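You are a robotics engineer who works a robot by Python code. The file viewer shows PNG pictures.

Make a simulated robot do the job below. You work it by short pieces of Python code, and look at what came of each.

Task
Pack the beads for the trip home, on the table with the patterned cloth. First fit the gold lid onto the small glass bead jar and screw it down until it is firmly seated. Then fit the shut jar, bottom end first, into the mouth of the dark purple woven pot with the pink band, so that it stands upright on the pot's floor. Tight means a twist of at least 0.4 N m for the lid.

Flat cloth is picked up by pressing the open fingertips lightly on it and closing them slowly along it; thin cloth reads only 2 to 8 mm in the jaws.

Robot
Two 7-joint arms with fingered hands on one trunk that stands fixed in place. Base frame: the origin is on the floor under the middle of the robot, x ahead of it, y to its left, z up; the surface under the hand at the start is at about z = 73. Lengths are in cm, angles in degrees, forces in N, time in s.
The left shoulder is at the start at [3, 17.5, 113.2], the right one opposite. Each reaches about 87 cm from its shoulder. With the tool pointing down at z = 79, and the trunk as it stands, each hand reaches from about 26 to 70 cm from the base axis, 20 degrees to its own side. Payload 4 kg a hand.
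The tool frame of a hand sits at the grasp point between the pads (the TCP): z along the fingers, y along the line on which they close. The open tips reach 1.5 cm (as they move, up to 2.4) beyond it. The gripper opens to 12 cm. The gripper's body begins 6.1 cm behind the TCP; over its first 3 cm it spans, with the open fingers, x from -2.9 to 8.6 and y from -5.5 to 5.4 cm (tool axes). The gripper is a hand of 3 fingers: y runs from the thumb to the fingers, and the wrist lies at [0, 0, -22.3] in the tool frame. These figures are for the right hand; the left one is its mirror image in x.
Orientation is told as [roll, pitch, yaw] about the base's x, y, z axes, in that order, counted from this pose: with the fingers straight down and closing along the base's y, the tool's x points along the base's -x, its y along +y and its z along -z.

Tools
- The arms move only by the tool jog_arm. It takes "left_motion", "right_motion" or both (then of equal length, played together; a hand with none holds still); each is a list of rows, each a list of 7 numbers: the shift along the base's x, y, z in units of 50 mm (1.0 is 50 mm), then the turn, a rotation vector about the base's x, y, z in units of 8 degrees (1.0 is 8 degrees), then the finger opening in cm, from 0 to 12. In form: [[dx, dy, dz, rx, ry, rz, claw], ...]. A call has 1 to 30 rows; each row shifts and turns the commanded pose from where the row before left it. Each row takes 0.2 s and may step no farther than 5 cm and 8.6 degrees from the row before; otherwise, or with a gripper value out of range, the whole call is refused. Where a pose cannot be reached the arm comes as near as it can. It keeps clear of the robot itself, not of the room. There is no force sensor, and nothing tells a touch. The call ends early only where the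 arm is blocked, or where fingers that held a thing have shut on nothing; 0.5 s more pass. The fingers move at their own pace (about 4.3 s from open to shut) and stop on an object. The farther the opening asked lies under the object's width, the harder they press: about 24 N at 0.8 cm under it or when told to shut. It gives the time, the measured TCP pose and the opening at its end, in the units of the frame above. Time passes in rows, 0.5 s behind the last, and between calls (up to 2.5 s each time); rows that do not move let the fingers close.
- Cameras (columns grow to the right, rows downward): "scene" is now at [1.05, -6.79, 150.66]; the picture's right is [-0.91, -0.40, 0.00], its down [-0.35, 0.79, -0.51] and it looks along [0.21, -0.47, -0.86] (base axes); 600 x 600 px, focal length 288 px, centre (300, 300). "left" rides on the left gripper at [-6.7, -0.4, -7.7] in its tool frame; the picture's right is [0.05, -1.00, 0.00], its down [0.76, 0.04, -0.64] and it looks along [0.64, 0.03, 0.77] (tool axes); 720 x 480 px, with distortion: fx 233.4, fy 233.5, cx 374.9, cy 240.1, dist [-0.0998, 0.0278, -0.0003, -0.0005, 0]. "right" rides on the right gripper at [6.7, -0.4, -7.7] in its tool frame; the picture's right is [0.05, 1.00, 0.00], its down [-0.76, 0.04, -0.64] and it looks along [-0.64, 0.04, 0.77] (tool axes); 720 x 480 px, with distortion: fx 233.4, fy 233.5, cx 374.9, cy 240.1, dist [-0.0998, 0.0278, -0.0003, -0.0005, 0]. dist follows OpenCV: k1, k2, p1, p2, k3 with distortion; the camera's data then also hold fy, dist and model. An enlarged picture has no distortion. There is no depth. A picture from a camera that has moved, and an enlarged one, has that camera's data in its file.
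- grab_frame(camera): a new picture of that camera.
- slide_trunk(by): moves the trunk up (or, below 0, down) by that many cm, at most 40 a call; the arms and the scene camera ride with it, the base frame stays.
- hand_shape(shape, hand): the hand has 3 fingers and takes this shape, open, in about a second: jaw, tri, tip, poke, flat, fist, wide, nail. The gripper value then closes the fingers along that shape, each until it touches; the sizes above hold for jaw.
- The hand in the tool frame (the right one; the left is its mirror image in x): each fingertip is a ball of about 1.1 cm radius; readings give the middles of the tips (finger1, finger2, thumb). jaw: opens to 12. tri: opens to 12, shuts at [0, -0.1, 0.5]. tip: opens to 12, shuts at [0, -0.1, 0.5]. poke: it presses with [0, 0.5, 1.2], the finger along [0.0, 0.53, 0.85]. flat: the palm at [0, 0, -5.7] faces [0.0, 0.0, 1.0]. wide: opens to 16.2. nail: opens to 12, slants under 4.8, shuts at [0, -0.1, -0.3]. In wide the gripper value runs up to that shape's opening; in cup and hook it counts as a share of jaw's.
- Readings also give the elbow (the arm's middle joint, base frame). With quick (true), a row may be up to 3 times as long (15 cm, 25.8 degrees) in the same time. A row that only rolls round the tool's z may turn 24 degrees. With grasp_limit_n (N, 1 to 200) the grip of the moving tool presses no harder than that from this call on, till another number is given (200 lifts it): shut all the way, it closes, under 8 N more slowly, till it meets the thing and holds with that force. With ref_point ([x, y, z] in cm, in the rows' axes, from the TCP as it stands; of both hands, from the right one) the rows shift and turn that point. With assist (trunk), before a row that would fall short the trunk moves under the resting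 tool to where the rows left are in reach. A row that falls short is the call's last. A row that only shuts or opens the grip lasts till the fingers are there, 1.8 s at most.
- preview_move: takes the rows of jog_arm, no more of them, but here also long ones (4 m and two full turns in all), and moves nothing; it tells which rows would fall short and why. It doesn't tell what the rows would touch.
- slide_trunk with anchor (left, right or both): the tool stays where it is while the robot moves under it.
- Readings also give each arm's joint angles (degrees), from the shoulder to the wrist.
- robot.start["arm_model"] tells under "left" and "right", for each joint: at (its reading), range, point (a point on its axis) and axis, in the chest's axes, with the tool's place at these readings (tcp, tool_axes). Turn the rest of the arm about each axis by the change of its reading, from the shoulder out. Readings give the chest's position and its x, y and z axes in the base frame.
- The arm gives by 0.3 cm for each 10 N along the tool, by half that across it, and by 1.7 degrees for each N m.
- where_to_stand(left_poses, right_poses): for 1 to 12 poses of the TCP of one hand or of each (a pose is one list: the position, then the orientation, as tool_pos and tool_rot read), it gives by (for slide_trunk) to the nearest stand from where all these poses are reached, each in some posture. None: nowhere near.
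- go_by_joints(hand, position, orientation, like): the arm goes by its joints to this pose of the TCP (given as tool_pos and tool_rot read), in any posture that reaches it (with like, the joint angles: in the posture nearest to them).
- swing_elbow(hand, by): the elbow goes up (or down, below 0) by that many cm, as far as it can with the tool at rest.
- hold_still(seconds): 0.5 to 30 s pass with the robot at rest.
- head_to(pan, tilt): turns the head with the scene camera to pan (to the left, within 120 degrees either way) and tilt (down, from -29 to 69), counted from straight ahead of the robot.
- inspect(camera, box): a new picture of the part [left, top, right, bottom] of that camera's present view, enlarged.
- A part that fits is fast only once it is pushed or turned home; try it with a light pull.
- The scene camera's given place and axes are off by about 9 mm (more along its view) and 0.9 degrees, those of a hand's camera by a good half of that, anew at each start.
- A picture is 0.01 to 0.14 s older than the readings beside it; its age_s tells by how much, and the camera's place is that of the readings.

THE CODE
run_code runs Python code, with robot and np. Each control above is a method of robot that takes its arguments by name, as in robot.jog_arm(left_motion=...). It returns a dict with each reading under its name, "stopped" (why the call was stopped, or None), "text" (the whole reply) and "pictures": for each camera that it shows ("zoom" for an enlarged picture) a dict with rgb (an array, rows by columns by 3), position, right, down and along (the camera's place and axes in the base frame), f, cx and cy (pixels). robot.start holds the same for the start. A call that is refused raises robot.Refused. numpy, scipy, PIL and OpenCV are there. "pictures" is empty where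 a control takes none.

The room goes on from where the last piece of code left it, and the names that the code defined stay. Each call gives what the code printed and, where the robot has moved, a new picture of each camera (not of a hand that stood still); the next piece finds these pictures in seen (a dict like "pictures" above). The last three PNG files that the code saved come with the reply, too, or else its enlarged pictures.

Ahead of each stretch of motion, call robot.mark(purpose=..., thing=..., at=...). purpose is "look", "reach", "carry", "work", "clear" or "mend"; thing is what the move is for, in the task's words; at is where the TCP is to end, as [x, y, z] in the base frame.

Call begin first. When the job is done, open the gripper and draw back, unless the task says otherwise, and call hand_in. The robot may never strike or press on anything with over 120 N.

Request:
begin()

```text
The code runs in /workdir/runs/start0.
clock: 0.0
left_tool_pos: [44.68, -2.03, 108.53]
left_tool_rot: [0.0, -0.1, -0.1]
left_gripper_width: 11.98
left_shape: jaw
left_fingertips: [[-1.5, 7.1, 0.46], [1.52, 7.1, 0.42], [-0.04, -7.27, 0.33]]
left_joint angles: [-34.6, 34.2, -5.9, 93.1, -15.7, 63.8, 127.7]
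left_elbow: [21.07, 15.03, 141.0]
right_tool_pos: [40.45, -44.44, 110.29]
right_tool_rot: [0.0, 0.0, 0.0]
right_gripper_width: 12.02
right_shape: jaw
right_fingertips: [[1.49, 6.95, 0.5], [-1.45, 7.0, 0.48], [0.04, -7.25, 0.27]]
right_joint angles: [30.9, 13.5, 5.2, 91.0, -20.8, 67.9, -109.3]
right_elbow: [12.68, -33.56, 141.0]
trunk travel left (down, up): [-19.4, 34.6]
chest position: [0.04, -0.02, 113.19]
chest axes: [[1.0, 0.0, -0.0003], [0.0, 1.0, 0.0], [0.0003, 0.0, 1.0]]
head pan, tilt: [-66.2, 59.2]
at 0 s; pictures: scene, right, left
```

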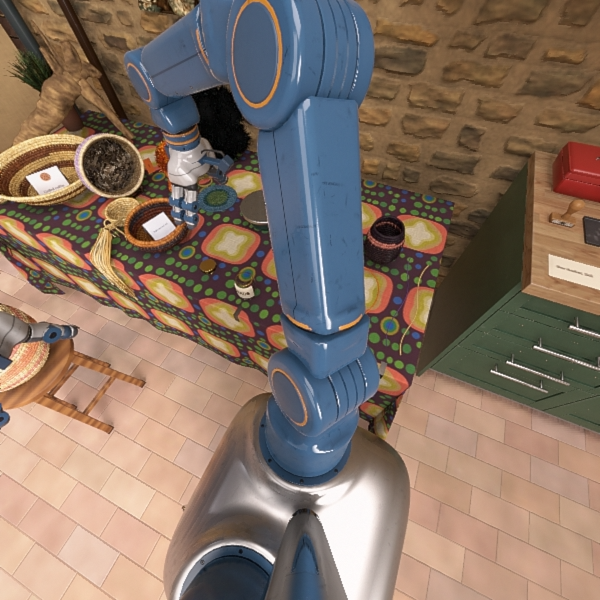

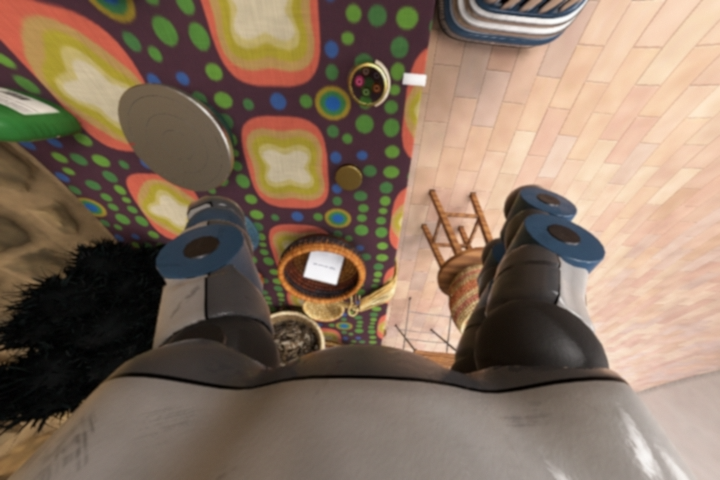

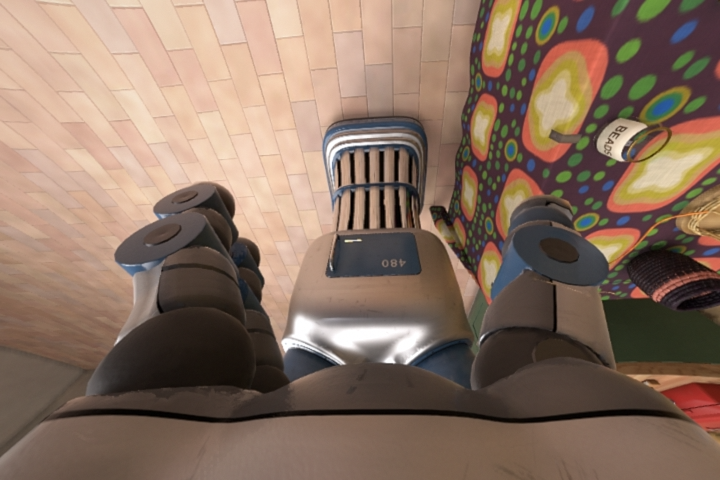

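```python
from PIL import Image
import json
print(robot.start.keys())
for k,v in robot.start['pictures'].items():
    print(k,{a:(b if a!='rgb' else b.shape) for a,b in v.items()})
print(json.dumps(robot.start['arm_model'],default=str))
z1=robot.inspect(camera='scene',box=[180,230,280,330])
z2=robot.inspect(camera='right',box=[300,40,440,200])
z3=robot.inspect(camera='scene',box=[340,190,440,290])
for z in (z1,z2,z3):
    print(z['text'])
    print({a:(b if a!='rgb' else b.shape) for a,b in z['pictures']['zoom'].items()})
```

```text
dict_keys(['stopped', 'text', 'clock', 'left_tool_pos', 'left_tool_rot', 'left_gripper_width', 'left_shape', 'left_fingertips', 'left_joint angles', 'left_elbow', 'right_tool_pos', 'right_tool_rot', 'right_gripper_width', 'right_shape', 'right_fingertips', 'right_joint angles', 'right_elbow', 'trunk travel left (down, up)', 'chest position', 'chest axes', 'head pan, tilt', 'pictures', 'arm_model'])
scene {'position': array([  1.05,  -6.79, 150.66]), 'right': array([-9.148e-01, -4.039e-01,  3.000e-04]), 'down': array([-0.3471,  0.7857, -0.5121]), 'along': array([ 0.2066, -0.4686, -0.8589]), 'f': 288.2, 'cx': 300.0, 'cy': 300.0, 'age_s': 0.014, 'rgb': (600, 600, 3)}
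right {'position': array([ 34.  , -44.72, 117.99]), 'right': array([-0.0552,  0.9984,  0.0013]), 'down': array([0.764 , 0.0414, 0.6438]), 'along': array([ 0.6428,  0.0365, -0.7651]), 'f': 233.4, 'cx': 374.9, 'cy': 240.1, 'fy': 233.5, 'dist': array([-0.0998,  0.0278, -0.0003, -0.0005,  0.    ]), 'model': 'radial', 'age_s': 0.045, 'rgb': (480, 720, 3)}
left {'position': array([ 51.29,  -2.46, 116.36]), 'right': array([-5.360e-02, -9.985e-01,  4.000e-04]), 'down': array([-0.7646,  0.0413,  0.6431]), 'along': array([-0.6422,  0.0341, -0.7658]), 'f': 233.4, 'cx': 374.9, 'cy': 240.1, 'fy': 233.5, 'dist': array([-0.0998,  0.0278, -0.0003, -0.0005,  0.    ]), 'model': 'radial', 'age_s': 0.034, 'rgb': (480, 720, 3)}
{"left": {"at": [-34.58, 34.19, -5.94, 93.07, -15.7, 63.83, 127.68], "range": [[-129.0, 129.0], [-84.0, 118.0], [-147.0, 147.0], [2.0, 147.0], [-164.0, 164.0], [-115.0, 115.0], [-172.0, 172.0]], "point": [[2.97, 12.02, -15.01], [2.96, 17.5, 0.02], [7.58, 17.35, 8.87], [21.0, 14.99, 28.11], [29.79, 9.43, 26.88], [44.63, -2.03, 17.67], [44.63, -2.03, 10.67]], "axis": [[-0.0003, 0.3429, 0.9394], [0.5677, 0.7734, -0.2821], [-0.4624, 0.016, -0.8865], [0.4942, 0.8348, -0.2427], [-0.7104, 0.5487, 0.4408], [0.6114, 0.7913, 0.0002], [-0.0003, 0.0, 1.0]], "slides": [false, false, false, false, false, false, false], "tcp": [44.64, -2.03, -4.58], "tool_axes": [[-1.0, 0.0001, -0.0003], [0.0001, 1.0, 0.0], [0.0003, 0.0, -1.0]]}, "right": {"at": [30.85, 13.49, 5.23, 90.96, -20.75, 67.9, -109.27], "range": [[-129.0, 129.0], [-84.0, 118.0], [-147.0, 147.0], [2.0, 147.0], [-164.0, 164.0], [-115.0, 115.0], [-172.0, 172.0]], "point": [[2.97, -12.01, -15.01], [2.96, -17.5, 0.02], [4.96, -21.95, 8.73], [12.78, -33.46, 27.76], [22.15, -38.09, 27.18], [40.42, -44.47, 19.33], [40.43, -44.47,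 12.33]], "axis": [[0.0003, 0.3429, -0.9394], [0.5127, 0.8065, 0.2945], [0.1999, -0.4457, 0.8726], [0.4344, 0.8386, 0.3289], [0.8748, -0.3057, -0.3759], [0.3301, 0.9439, 0.0005], [0.0005, 0.0004, -1.0]], "slides": [false, false, false, false, false, false, false], "tcp": [40.43, -44.46, -2.93], "tool_axes": [[-1.0, 0.0001, -0.0005], [0.0001, 1.0, 0.0004], [0.0005, 0.0004, -1.0]]}}
6.00 times; it has an f, cx and cy of its own
{'position': array([  1.05,  -6.79, 150.66]), 'right': array([-9.148e-01, -4.039e-01,  3.000e-04]), 'down': array([-0.3471,  0.7857, -0.5121]), 'along': array([ 0.2066, -0.4686, -0.8589]), 'f': 1729.3, 'cx': 720.0, 'cy': 420.0, 'age_s': 0.014, 'rgb': (600, 600, 3)}
2.76 times; it has an f, cx and cy of its own
{'position': array([ 34.  , -44.72, 117.99]), 'right': array([-0.0552,  0.9984,  0.0013]), 'down': array([0.764 , 0.0414, 0.6438]), 'along': array([ 0.6428,  0.0365, -0.7651]), 'f': 644.1, 'cx': 374.1, 'cy': 592.9, 'age_s': 0.045, 'rgb': (482, 720, 3)}
6.00 times; it has an f, cx and cy of its own
{'position': array([  1.05,  -6.79, 150.66]), 'right': array([-9.148e-01, -4.039e-01,  3.000e-04]), 'down': array([-0.3471,  0.7857, -0.5121]), 'along': array([ 0.2066, -0.4686, -0.8589]), 'f': 1729.3, 'cx': -240.0, 'cy': 660.0, 'age_s': 0.014, 'rgb': (600, 600, 3)}
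at 0 s; pictures: 002_zoom.png, 003_zoom.png, 004_zoom.png
```

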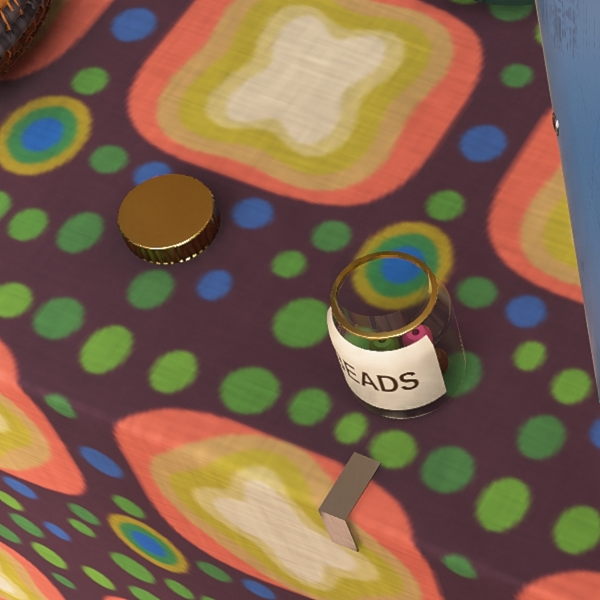

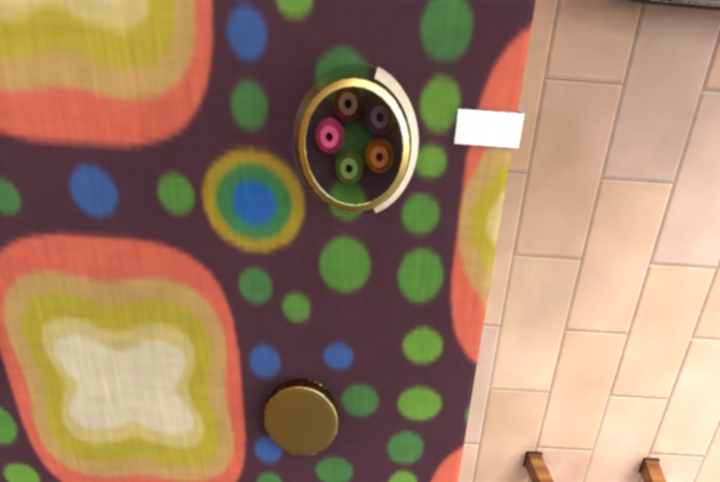

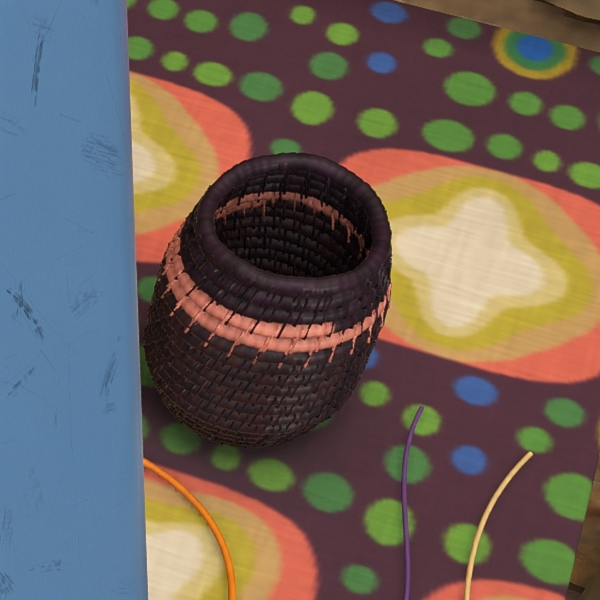

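```python
import cv2
from scipy.spatial.transform import Rotation as Rot
from scipy.optimize import least_squares
np.set_printoptions(precision=2,suppress=True)
def ray(p,u,v):
    if 'dist' in p and p['dist'] is not None:
        K=np.array([[p['f'],0,p['cx']],[0,p.get('fy',p['f']),p['cy']],[0,0,1]])
        x,y=cv2.undistortPointsIter(np.array([[[u,v]]],float),K,np.array(p['dist']),None,None,(3,100,1e-9))[0,0]
    else:
        x,y=(u-p['cx'])/p['f'],(v-p['cy'])/p['f']
    d=x*p['right']+y*p['down']+p['along']
    return np.array(p['position']),d/np.linalg.norm(d)
def onz(p,u,v,z):
    o,d=ray(p,u,v); return o+d*(z-o[2])/d[2]
def proj(p,P):
    P=np.atleast_2d(P)-p['position']
    c=np.stack([P@p['right'],P@p['down'],P@p['along']],1)
    x=c[:,0]/c[:,2];y=c[:,1]/c[:,2]
    if 'dist' in p and p['dist'] is not None:
        k1,k2,p1,p2,k3=p['dist'];r2=x*x+y*y;s=1+k1*r2+k2*r2*r2
        x,y=x*s+2*p1*x*y+p2*(r2+2*x*x),y*s+p1*(r2+2*y*y)+2*p2*x*y
    return np.stack([p['cx']+p['f']*x,p['cy']+p.get('fy',p['f'])*y],1)
def tri(*obs):
    A=np.zeros((3,3));b=np.zeros(3);R=[]
    for p,u,v in obs:
        o,d=ray(p,u,v);M=np.eye(3)-np.outer(d,d);A+=M;b+=M@o;R.append((o,M))
    X=np.linalg.solve(A,b)
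    return X,np.array([np.linalg.norm(M@(X-o)) for o,M in R])
def zoom(cam,box): return robot.inspect(camera=cam,box=[int(b) for b in box])['pictures']['zoom']
S1=z1['pictures']['zoom'];R1=z2['pictures']['zoom'];S2=z3['pictures']['zoom']
L1=zoom('left',[570,90,700,190]);L2=zoom('left',[600,230,720,330]);R2=zoom('right',[335,50,405,120])
```

```text
at 0 s; pictures: 005_zoom.png, 006_zoom.png, 007_zoom.png
```

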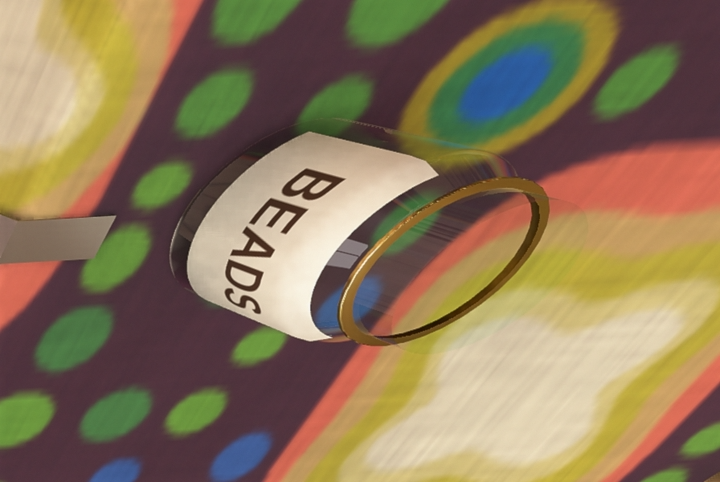

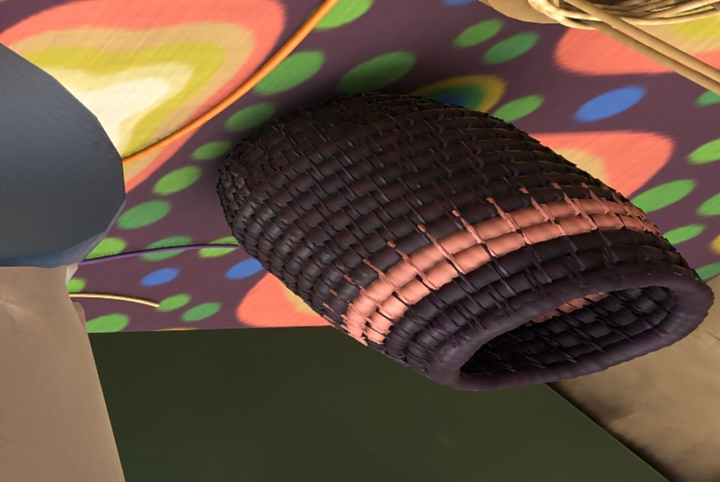

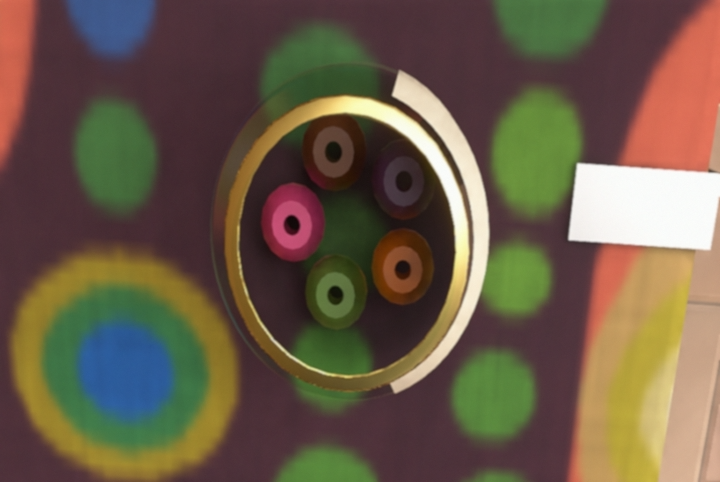

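```python
print('dot',tri((S1,402,266),(R1,253,201),(L1,505,82)), tri((R1,253,201),(L1,505,82)),tri((S1,402,266),(R1,253,201)))
print('clipA',tri((S1,357,452),(R2,569,240),(L1,115,215)),tri((R2,569,240),(L1,115,215)))
print('clipB',tri((S1,380,462),(R2,577,163),(L1,93,259)),tri((R2,577,163),(L1,93,259)))
print('g',tri((S1,445,205),(R1,175,193),(L1,636,81)),tri((R1,175,193),(L1,636,81)))
print('g2',tri((S1,351,428),(R1,430,160),(L1,162,184)),tri((R1,430,160),(L1,162,184)))
print('rim',tri((S1,384,295),(R2,347,244),(L1,444,261)),tri((R2,347,244),(L1,444,261)))
print('lid',tri((S1,166,211),(R1,301,420)))
print('blue',tri((S1,214,285),(R1,338,356)),tri((S1,253,213),(R1,265,361)))
print('pot rim',tri((S2,294,222),(L2,572,330)))
```

```text
dot (array([ 41.51, -52.27,  71.81]), array([1.02, 0.51, 1.23])) (array([ 41.92, -51.8 ,  73.08]), array([0.64, 0.64])) (array([ 41.36, -52.23,  70.57]), array([0.45, 0.45]))
clipA (array([ 37.68, -40.37,  72.1 ]), array([1.05, 0.68, 1.04])) (array([ 38.24, -40.03,  73.35]), array([0.49, 0.49]))
clipB (array([ 36.09, -40.33,  72.23]), array([0.93, 0.59, 0.99])) (array([ 36.63, -40.05,  73.4 ]), array([0.47, 0.47]))
g (array([ 41.33, -57.03,  71.85]), array([1.01, 0.5 , 1.22])) (array([ 41.73, -56.42,  73.17]), array([0.63, 0.63]))
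g2 (array([ 38.68, -41.65,  71.98]), array([0.98, 0.59, 1.08])) (array([ 39.18, -41.34,  73.16]), array([0.55, 0.55]))
rim (array([ 37.64, -45.98,  79.32]), array([0.96, 0.51, 1.16])) (array([ 38.11, -45.66,  80.37]), array([0.62, 0.62]))
lid (array([ 54.84, -49.21,  72.55]), array([0.65, 0.65]))
blue (array([ 50.48, -46.63,  71.01]), array([0.66, 0.66])) (array([ 51.26, -51.99,  70.79]), array([0.63, 0.63]))
pot rim (array([  2.54, -78.65,  85.45]), array([0.79, 0.79]))
at 0 s; pictures: none, as the robot has not moved
```

```python
def ortho(pics,xr,yr,z,res=0.1):
    # image: columns = -y (robot's right), rows = -x
    xs=np.arange(xr[1],xr[0],-res);ys=np.arange(yr[1],yr[0],-res)
    Y,X=np.meshgrid(ys,xs)
    P=np.stack([X.ravel(),Y.ravel(),np.full(X.size,z)],1)
    out=np.zeros(X.shape+(3,),np.uint8);idx=-np.ones(X.shape,int)
    for i,p in enumerate(pics):
        uv=proj(p,P).reshape(X.shape+(2,)).astype(np.float32)
        front=((P-p['position'])@p['along']).reshape(X.shape)>1
        h,w=p['rgb'].shape[:2]
        m=front&(uv[...,0]>1)&(uv[...,0]<w-2)&(uv[...,1]>1)&(uv[...,1]<h-2)
        im=cv2.remap(p['rgb'],uv[...,0],uv[...,1],cv2.INTER_LINEAR)
        out[m]=im[m];idx[m]=i
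    return out,idx,xs,ys
import time
t=time.time()
Sset=[zoom('scene',[x,y,x+150,y+150]) for x in (20,160,300) for y in (130,270)]
Rset=[zoom('right',[x,y,x+180,y+120]) for x in (0,140,280) for y in (0,110,220)]
Lset=[zoom('left',[x,y,x+150,y+100]) for x in (440,570) for y in (0,80,160,240)]
print(time.time()-t)
O=[ortho(s,(-20,90),(-30,-110)[::-1],73,0.125) for s in (Sset,Rset,Lset)]
for n,o in zip('SRL',O): Image.fromarray(o[0]).save(f'o{n}.png')
```

```text
19.52458667755127
at 0 s; pictures: oS.png, oR.png, oL.png
```

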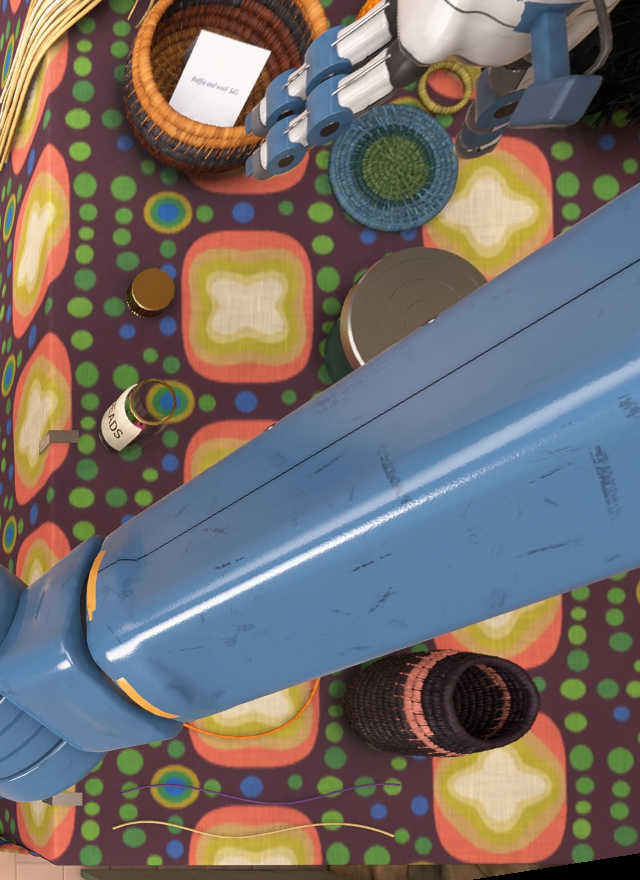

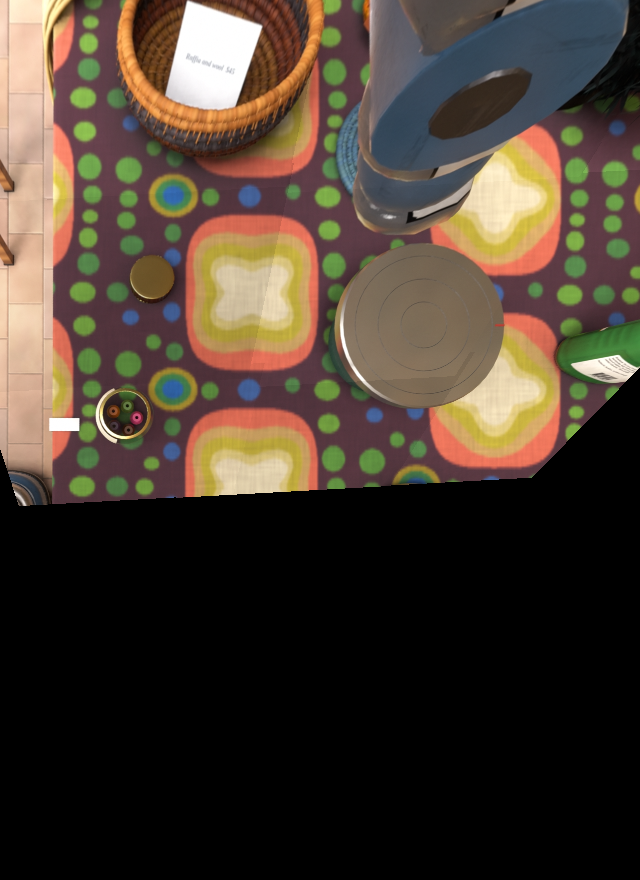

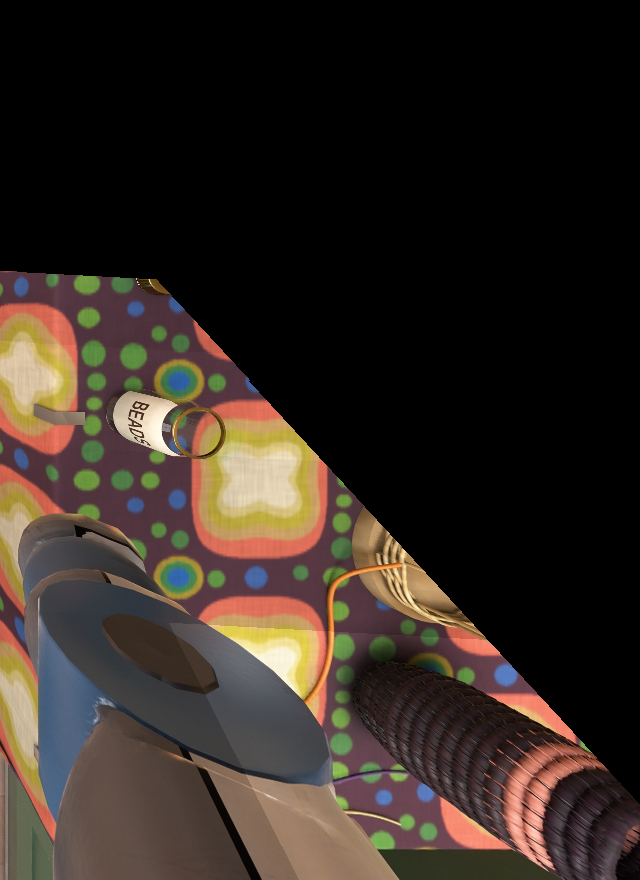

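```python
from scipy import ndimage as ndi
CAL={c:np.zeros(6) for c in ('scene','left','right')}
def corr(p,cam,cal=None):
    c=(cal or CAL)[cam]
    R=np.stack([p['right'],p['down'],p['along']],1)
    U,_,Vt=np.linalg.svd(R);R=U@Vt
    R2=R@Rot.from_rotvec(np.radians(c[:3])).as_matrix()
    q=dict(p);q['position']=p['position']+R@c[3:6];q['right'],q['down'],q['along']=R2.T
    return q
def dots(p,cam,z=73,xr=(-20,90),yr=(-110,-38.5),res=0.125):
    q=corr(p,cam)
    im,idx,xs,ys=ortho([q],xr,yr,z,res)
    f=cv2.GaussianBlur(im,(0,0),1).astype(float);r,g,b=f[...,0],f[...,1],f[...,2]
    valid=ndi.binary_erosion(idx>=0,iterations=3)
    out=[]
    for col,m in (('g',(g>r*1.08)&(g>b*1.12)&(g>45)),('b',(b>r*1.3)&(b>g*1.15)&(b>70))):
        lab,n=ndi.label(m)
        for i,s in enumerate(ndi.find_objects(lab)):
            mm=lab[s]==i+1;A=mm.sum()*res*res
            if not 1.2<A<10: continue
            rr,cc=np.nonzero(mm);rr=rr+s[0].start;cc=cc+s[1].start
            if not valid[rr,cc].all(): continue
            ev=np.linalg.eigvalsh(np.cov(rr,cc))
            if ev[1]/ev[0]>1.9 or abs(mm.sum()/(4*np.pi*np.sqrt(ev.prod()))-1)>0.02: continue
            P=np.array([xs[0]-rr.mean()*res,ys[0]-cc.mean()*res,z])
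            uv=proj(q,P)[0]
            out.append(dict(col=col,P=P,uv=uv,A=A,p={k:v for k,v in p.items() if k!='rgb'},cam=cam))
    return out
D={'scene':sum([dots(p,'scene') for p in Sset],[]),'right':sum([dots(p,'right') for p in Rset],[]),'left':sum([dots(p,'left') for p in Lset],[])}
print({k:len(v) for k,v in D.items()})
off={'scene':np.array([1.6,-0.5,0]),'right':np.zeros(3),'left':np.array([-0.9,0.8,0])}
LM=[]
def addobs(ds,o=np.zeros(3),tol=1.1,view=None):
    for d in ds:
        P=d['P']+o; d['view']=view
        best=None
        for l in LM:
            e=np.linalg.norm(l['P'][:2]-P[:2])
            if l['col']==d['col'] and e<tol and 0.6<l['A']/d['A']<1.6: best=l
        if best is None: LM.append(dict(P=P,col=d['col'],A=d['A'],obs=[d]))
        elif all(x['view']!=view for x in best['obs']): best['obs'].append(d)
for c in ('right','scene','left'): addobs(D[c],off[c],view=c+'0')
def BA(zs=0.5,verbose=True):
    global ZT
    L=[l for l in LM if len(l['obs'])>1]
    cams=['scene','left','right']
    rows=[]
    for j,l in enumerate(L):
        for d in l['obs']:
            p=d['p'];R=np.stack([p['right'],p['down'],p['along']],1);U,_,Vt=np.linalg.svd(R);R=U@Vt
            o,dd=ray(p,*d['uv'])
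            rows.append((j,cams.index(d['cam']),o,R,R.T@dd))
    J=np.array([r[0] for r in rows]);C=np.array([r[1] for r in rows]);Oo=np.array([r[2] for r in rows]);Rr=np.array([r[3] for r in rows]);Dc=np.array([r[4] for r in rows])
    sig=np.array([.55]*3+[.45,.45,.8]+([.33]*3+[.27,.27,.45])*2)
    def pts(x):
        c=x[:18].reshape(3,6)
        dR=Rot.from_rotvec(np.radians(c[:,:3])).as_matrix()
        d=np.einsum('nij,njk,nk->ni',Rr,dR[C],Dc);o=Oo+np.einsum('nij,nj->ni',Rr,c[C,3:])
        P=o+d*((x[18]-o[:,2])/d[:,2])[:,None]
        M=np.stack([np.bincount(J,P[:,k])/np.bincount(J) for k in range(3)],1)
        return P,M
    def res(x):
        P,M=pts(x)
        e=(P-M[J])[:,:2].ravel()/0.08
        e=np.sign(e)*np.sqrt(2*(np.sqrt(1+e*e)-1))
        return np.concatenate([e,x[:18]/sig,[(x[18]-73)/zs]])
    s=least_squares(res,np.r_[np.concatenate([CAL[c] for c in cams]),73.])
    P,M=pts(s.x)
    cov=np.linalg.inv(s.jac.T@s.jac)
    for i,c in enumerate(cams): CAL[c]=s.x[6*i:6*i+6]
    ZT=s.x[18]
    for l,m in zip(L,M): l['P']=m
    for l in LM:
        if len(l['obs'])==1:
            d=l['obs'][0];l['P']=onz(corr(d['p'],d['cam']),*d['uv'],ZT)
    if verbose: print(len(L),'lm; rms',np.sqrt(((P-M[J])**2).sum(1).mean()),'z',ZT,'\n',CAL,'\nsd',np.sqrt(np.diag(cov)))
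BA()
```

```text
{'scene': 97, 'right': 81, 'left': 45}
54 lm; rms 0.01758411115289049 z 72.85183859509257 
 {'scene': array([ 0.34, -0.72,  0.59, -0.05, -0.07, -0.45]), 'left': array([-0.29, -0.29,  0.05,  0.05,  0.05,  0.51]), 'right': array([-0.04, -0.12, -0.29,  0.02,  0.17,  0.06])} 
sd [0.17 0.17 0.18 0.29 0.27 0.44 0.12 0.18 0.19 0.23 0.22 0.29 0.19 0.19
 0.19 0.23 0.22 0.25 0.31]
at 0 s; pictures: none, as the robot has not moved
```

```python
def circ(c,r,n=180):
    a=np.linspace(0,2*np.pi,n);return np.stack([c[0]+r*np.cos(a),c[1]+r*np.sin(a),np.full(n,c[2])],1)
def fitc(obs,x0,fix={}):
    free=[i for i in range(4) if i not in fix]
    def full(x):
        v=np.array(x0,float);v[free]=x
        for k in fix: v[k]=fix[k]
        return v
    def res(x):
        v=full(x)
        return [np.linalg.norm(onz(p,u,w,v[2])[:2]-v[:2])-v[3] for p,ps in obs for u,w in ps]
    s=least_squares(res,np.array(x0,float)[free]);return full(s.x),np.abs(s.fun).max()
def over(p,curves,name,sc=1.5):
    im=cv2.resize(p['rgb'],None,fx=sc,fy=sc,interpolation=cv2.INTER_CUBIC)
    cols=[(0,255,255),(255,0,0),(0,255,0),(255,0,255),(255,255,0),(255,255,255)]
    for i,c in enumerate(curves):
        uv=(proj(p,c)+0.5)*sc-0.5
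        cv2.polylines(im,[np.round(uv*16).astype(np.int32)],False,cols[i%6],1,cv2.LINE_AA,4)
    Image.fromarray(im).save(name)
s1,s2=corr(S1,'scene'),corr(S2,'scene');r1,r2=corr(R1,'right'),corr(R2,'right');l1,l2=corr(L1,'left'),corr(L2,'left')
jr=fitc([(s1,[(330,297),(384,252),(439,292),(385,339)]),(r2,[(224,240),(347,96),(469,245),(350,392)]),(l1,[(338,315),(375,346),(549,205),(510,177)])],[38,-46,80,2.7]);print('jar rim',jr)
lid=fitc([(s1,[(118,214),(170,174),(215,208),(165,249)]),(r1,[(264,418),(301,385),(338,421),(302,455)])],[55,-49,74.5,2.7]);print('lid',lid)
po=fitc([(s2,[(196,215),(290,153),(391,230),(240,165),(360,175)]),(l2,[(713,298),(680,268),(500,390),(440,378),(640,355)])],[2,-78,86,5]);print('pot out',po)
pi=fitc([(s2,[(215,218),(290,168),(372,228),(300,277),(240,258),(350,267)]),(l2,[(459,370),(674,297),(640,287),(560,308),(500,337),(520,373),(600,353)])],[2,-78,86,4]);print('pot in',pi)
print('jar body',fitc([(r2,[(211,230),(490,230),(350,62),(350,399)])],[38,-46,78,3],{2:78.5}))
j=jr[0];p_=pi[0]
over(l1,[circ(j[:3],j[3]),circ([j[0],j[1],ZT],3.1),circ([j[0],j[1],78.5],3.1)],'a.png')
cs=[circ(p_[:3],p_[3]),circ(po[0][:3],po[0][3]),circ([p_[0],p_[1],ZT],4.5),circ([p_[0],p_[1],81],6.3)]
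over(s2,cs,'b.png');over(l2,cs,'c.png')
```

```text
jar rim (array([ 37.87, -45.61,  80.03,   2.71]), np.float64(0.06725597287326002))
lid (array([ 55.04, -48.96,  74.25,   2.7 ]), np.float64(0.05238763420433612))
pot out (array([  3.1 , -76.85,  86.52,   4.95]), np.float64(0.4564061354007958))
pot in (array([  3.13, -76.71,  86.49,   3.74]), np.float64(0.5672869251703725))
jar body (array([ 37.85, -45.55,  78.5 ,   3.18]), np.float64(0.011351970256018085))
at 0 s; pictures: a.png, b.png, c.png
```

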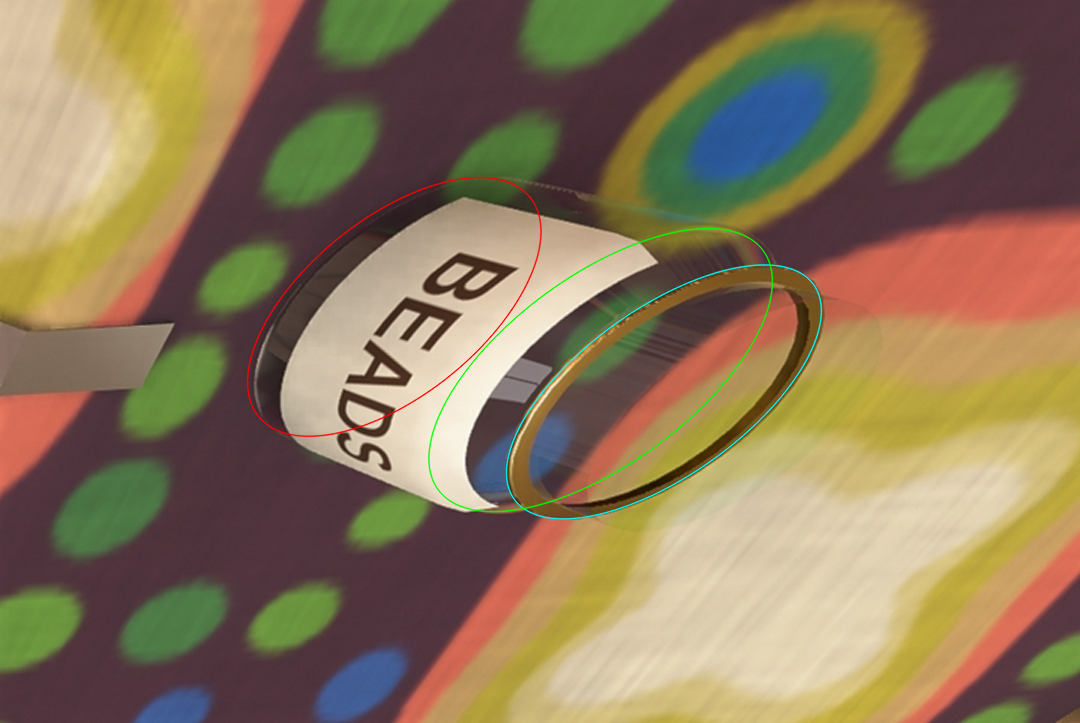

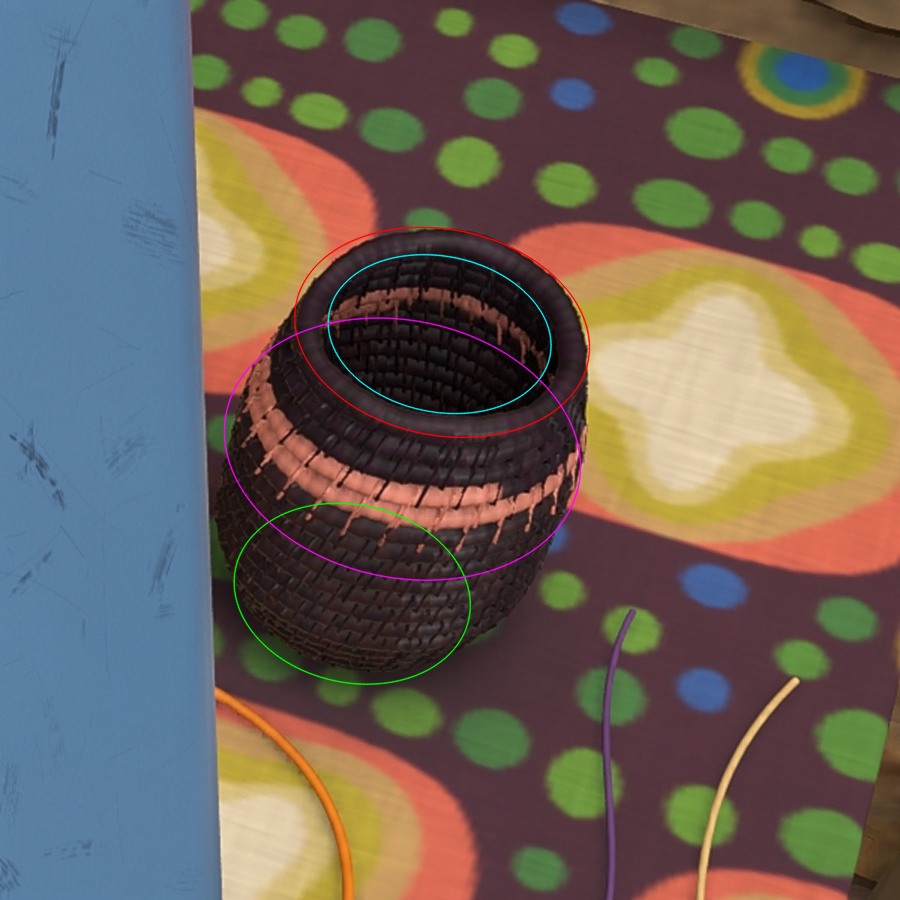

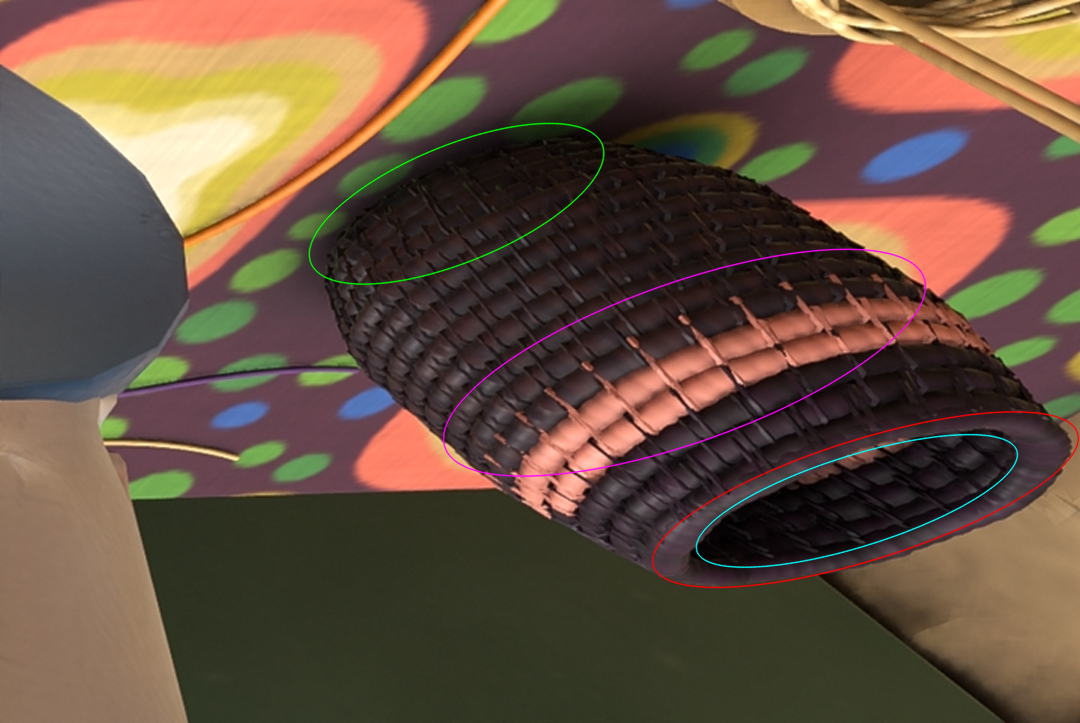

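```python
R3=zoom('right',[325,155,373,199]);S3=zoom('scene',[140,110,260,230]);S4=zoom('scene',[0,290,130,440])
a=Image.fromarray(S1['rgb']).crop((100,150,240,290)).resize((700,700),Image.BICUBIC)
b=Image.fromarray(S1['rgb']).crop((300,235,490,425)).resize((700,700),Image.BICUBIC)
c=Image.fromarray(R3['rgb']).crop((210,90,510,390)).resize((700,700),Image.BICUBIC)
Image.fromarray(np.hstack([a,b,c])).save('a.png')
Image.fromarray(S3['rgb']).save('b.png');Image.fromarray(S4['rgb']).save('c.png')
```

```text
at 0 s; pictures: b.png, c.png
```

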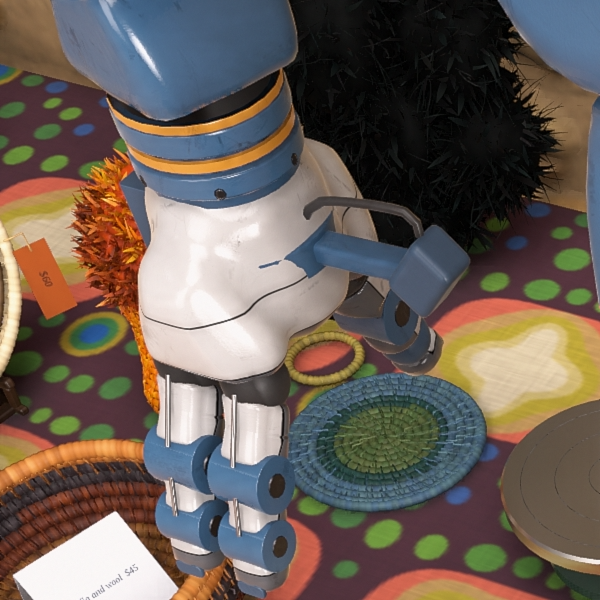

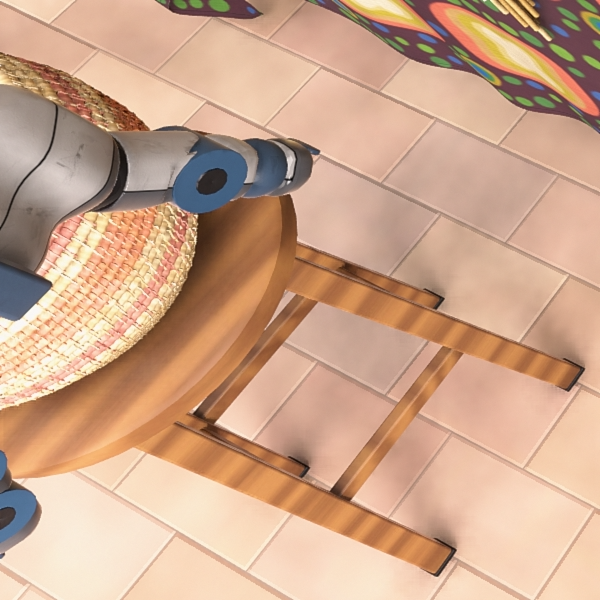

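```python
Image.fromarray(np.hstack([a,b])).save('d.png');c.save('e.png')
sc=corr(robot.start['pictures']['scene'],'scene');rc=corr(robot.start['pictures']['right'],'right')
print('stool feet',onz(sc,144,383,0),onz(sc,110,430,0),onz(rc,432,191,0),onz(rc,472,193,0),onz(rc,424,226,0))
R4=zoom('right',[400,170,560,340]);Image.fromarray(R4['rgb']).save('f.png')
```

```text
stool feet [ 94.89 -10.26   0.  ] [95.16 14.63  0.  ] [95.25 -9.18  0.  ] [94.79 14.32  0.  ] [119.99  -9.07  -0.  ]
at 0 s; pictures: d.png, e.png, f.png
```

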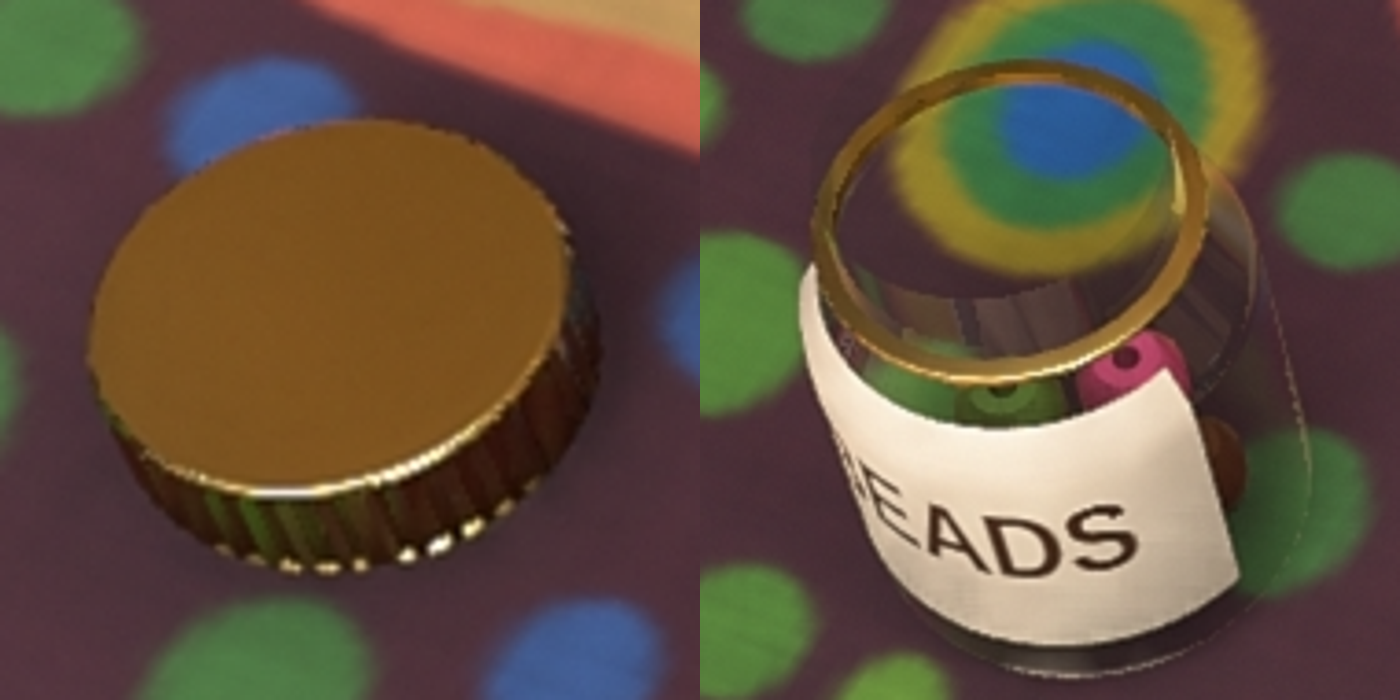

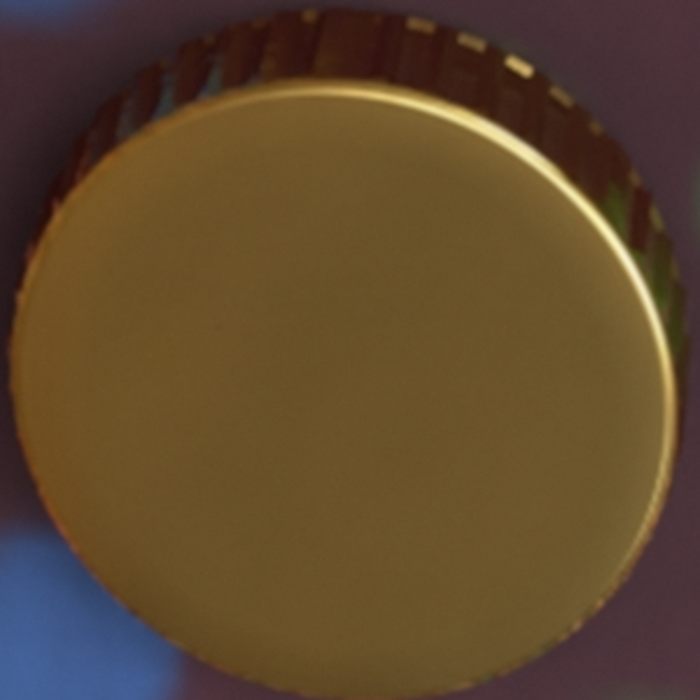

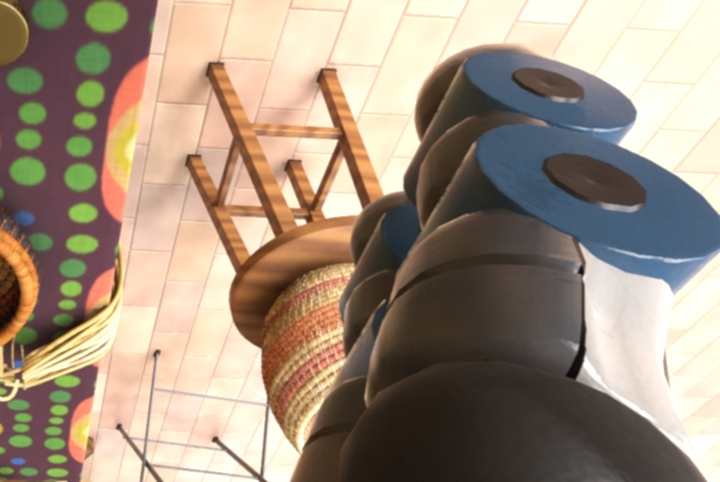

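```python
r3=corr(R3,'right')
f=lambda u,v:(210+u*3/7,90+v*3/7); g=lambda u,v:(100+u/5-.4,150+v/5-.4)
print('top',fitc([(r3,[f(10,360),f(320,79),f(679,410),f(370,702),f(600,195),f(60,205)]),(s1,[g(87,355),g(380,119),g(573,260),g(290,499),g(500,420)])],[55,-49,74.5,2.7]))
print('bot',fitc([(r3,[f(340,9),f(520,57),f(660,210),f(170,57),f(690,330)]),(s1,[g(330,573),g(602,340),g(500,525),g(200,540),g(130,470)])],[55,-49,73,2.7]))
R0=np.diag([-1.,1,-1])
def Rm(rpy): return Rot.from_euler('xyz',rpy,degrees=True).as_matrix()@R0
def rpy(R): return Rot.from_matrix(R@R0.T).as_euler('xyz',degrees=True)
def side(phi,th):
    phi,th=np.radians([phi,th])
    z=np.array([np.sin(phi)*np.cos(th),-np.cos(phi)*np.cos(th),-np.sin(th)])
    y=np.array([np.cos(phi),np.sin(phi),0]);x=np.cross(y,z)
    return np.stack([x,y,z],1)
AM=robot.start['arm_model']
def fk(h,q,cz=113.19):
    m=AM[h];R=np.eye(3);t=np.zeros(3);pts=[]
    for i in range(7):
        a=np.array(m['axis'][i]);a/=np.linalg.norm(a);p=np.array(m['point'][i])
        pts.append(R@p+t)
        Ri=Rot.from_rotvec(a*np.radians(q[i]-m['at'][i])).as_matrix()
        t=t+R@(p-Ri@p);R=R@Ri
    o=np.array([0,0,cz])
    return R@np.array(m['tcp'])+t+o,R@np.array(m['tool_axes']).T,np.array(pts)+o
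def ik(h,P,R,q0,cz=113.19):
    rg=np.array(AM[h]['range'])
    def res(q):
        p,r,_=fk(h,q,cz)
        return np.r_[p-P,np.degrees(Rot.from_matrix(r@R.T).as_rotvec())*.5,(q-q0)*0.003]
    s=least_squares(res,np.clip(q0,rg[:,0]+1,rg[:,1]-1),bounds=(rg[:,0],rg[:,1]))
    return s.x,np.linalg.norm(s.fun[:6])
for cz in (113.19,103):
    for phi in (0,10,20,30):
        q,e=ik('left',np.array([37.9,-45.6,75.9]),side(phi,7),np.array([-50,90,0,40,0,-20,30.]),cz);print(cz,phi,q,round(e,2),fk('left',q,cz)[2][[3,5]].ravel())
    for P,y in (([55,-49,75.3],55),([37.9,-45.6,81.5],55),([3.1,-76.8,89.3],-90),([3.1,-76.8,99],-90)):
        q,e=ik('right',np.array(P),Rm([0,0,y]),np.array(AM['right']['at']),cz);print(cz,P,q,round(e,2))
for phi in (0,10,20,30):
    print(phi,rpy(side(phi,7)),robot.where_to_stand(left_poses=[[37.9,-45.6,75.9,*map(float,rpy(side(phi,7)))]],right_poses=[[55,-49,75.3,0,0,55],[37.9,-45.6,81.5,0,0,55],[3.1,-76.8,89.3,0,0,-90],[3.1,-76.8,99,0,0,-90]])['text'])
```

```text
top (array([ 55.1 , -48.96,  74.25,   2.71]), np.float64(0.062088588709313886))
bot (array([ 55.12, -48.95,  72.82,   2.69]), np.float64(0.07873406658981574))
113.19 0 [-37.82 118.    -0.25  38.21 -65.44 -49.56 114.36] 1.08 [ 24.85  -4.89 101.37  37.3  -23.01  79.61]
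113.19 10 [-41.23 118.    -0.5   42.9  -46.13 -49.19 101.85] 0.03 [ 23.82  -6.07 101.81  34.05 -23.84  78.64]
113.19 20 [-39.77 116.96   9.23  49.45 -33.47 -48.67  82.92] 0.0 [ 24.16  -6.04 102.38  30.35 -24.85  78.61]
113.19 30 [-41.88 117.87  13.67  51.19 -17.98 -52.11  70.03] 0.0 [ 23.09  -6.92 102.28  26.86 -26.47  78.61]
113.19 [55, -49, 75.3] [  36.99   75.37    9.8    38.47  -30.77   57.96 -165.77] 0.01
113.19 [37.9, -45.6, 81.5] [  47.41   40.84    9.47  102.22  -44.08   31.32 -148.89] 0.0
113.19 [3.1, -76.8, 89.3] [ 86.68  43.54  -6.42  58.68   5.41  57.96 -92.62] 0.0
113.19 [3.1, -76.8, 99] [ 85.47  35.45  -8.59  56.24   5.9   68.59 -92.78] 0.0
103 0 [-41.61 100.2   -1.31  59.53 -58.96 -51.8  110.26] 0.01 [ 27.03  -5.71 101.46  37.9  -23.51  78.61]
103 10 [-34.25  99.37  14.54  67.59 -48.48 -44.18  85.91] 0.0 [ 29.13  -3.3  101.2   34.06 -23.85  78.61]
103 20 [-33.53 100.25  20.42  72.   -30.65 -47.03  67.31] 0.0 [ 29.07  -3.33 100.8   30.35 -24.85  78.61]
103 30 [-38.78 100.62  19.58  73.23 -13.33 -54.68  60.01] 0.0 [ 27.22  -5.51 101.35  26.86 -26.47  78.61]
103 [55, -49, 75.3] [  35.77   61.15   11.36   49.9   -30.93   62.06 -163.12] 0.0
103 [37.9, -45.6, 81.5] [  46.5    27.44   12.39  104.68  -34.15   41.37 -156.44] 0.0
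103 [3.1, -76.8, 89.3] [ 85.44  35.14  -8.64  55.91   5.89  69.22 -92.76] 0.0
103 [3.1, -76.8, 99] [ 86.54  31.85  -7.31  43.99   4.57  84.28 -91.73] 0.01
0 [  0. -83. -90.] by: None
10 [ -0. -83. -80.] by: None
20 [  0. -83. -70.] by: None
30 [ -0. -83. -60.] by: None
at 0 s; pictures: scene
```

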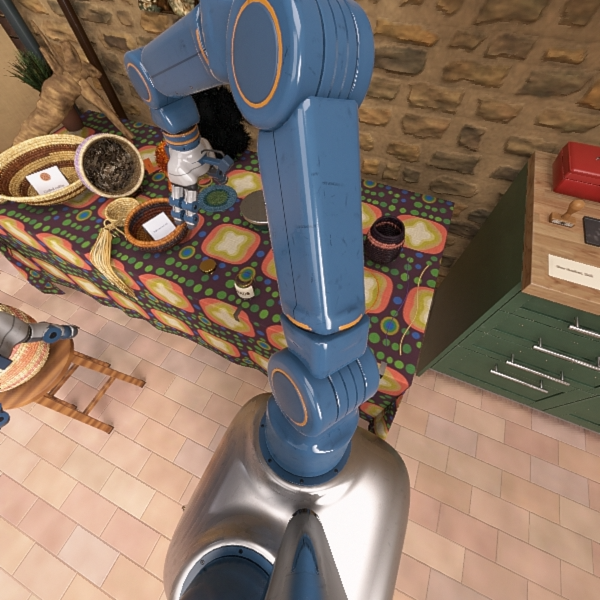

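```python
for phi in (-10,0,10,20,30,40):
    print(phi,robot.where_to_stand(left_poses=[[37.9,-45.6,75.9,*map(float,rpy(side(phi,7)))]])['text'])
for p in [[55,-49,75.3,0,0,55],[37.9,-45.6,81.5,0,0,55],[3.1,-76.8,89.3,0,0,-90],[3.1,-76.8,99,0,0,-90]]:
    print(p,robot.where_to_stand(right_poses=[p])['text'])
st=robot.start
CMD={h:[np.array(st[h+'_tool_pos'],float),Rm([0,0,0]),12.0] for h in ('left','right')}
def rows_from(h,poses,start=None):
    P,R,_=start or CMD[h];rows=[]
    for p,r,gp in poses:
        rows.append([*map(float,(np.array(p)-P)/5),*map(float,np.degrees(Rot.from_matrix(r@R.T).as_rotvec())/8),float(gp)])
        P,R=np.array(p),r
    return rows
print(robot.preview_move(left_motion=rows_from('left',[([36,-35,78],side(10,7),12),([37.9,-45.6,75.9],side(10,7),12)]))['text'])
print(robot.preview_move(right_motion=rows_from('right',[([55,-49,85],Rm([0,0,55]),8),([55,-49,75.3],Rm([0,0,55]),8)]))['text'])
```

```text
-10 by: None
0 by: -10.0
10 by: -10.0
20 by: -10.0
30 by: -10.0
40 by: -10.0
[55, -49, 75.3, 0, 0, 55] by: -10.0
[37.9, -45.6, 81.5, 0, 0, 55] by: 0.0
[3.1, -76.8, 89.3, 0, 0, -90] by: 0.0
[3.1, -76.8, 99, 0, 0, -90] by: 0.0
every row is in reach
left fingertips at the last pose, as now bent (base frame): [[45.0, -45.0, 77.4], [44.9, -44.7, 74.4], [30.9, -47.1, 75.9]]
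every row is in reach
right fingertips at the last pose, as now bent (base frame): [[48.4, -46.2, 74.8], [50.1, -43.8, 74.8], [60.9, -53.2, 75.0]]
at 0 s; pictures: scene
```

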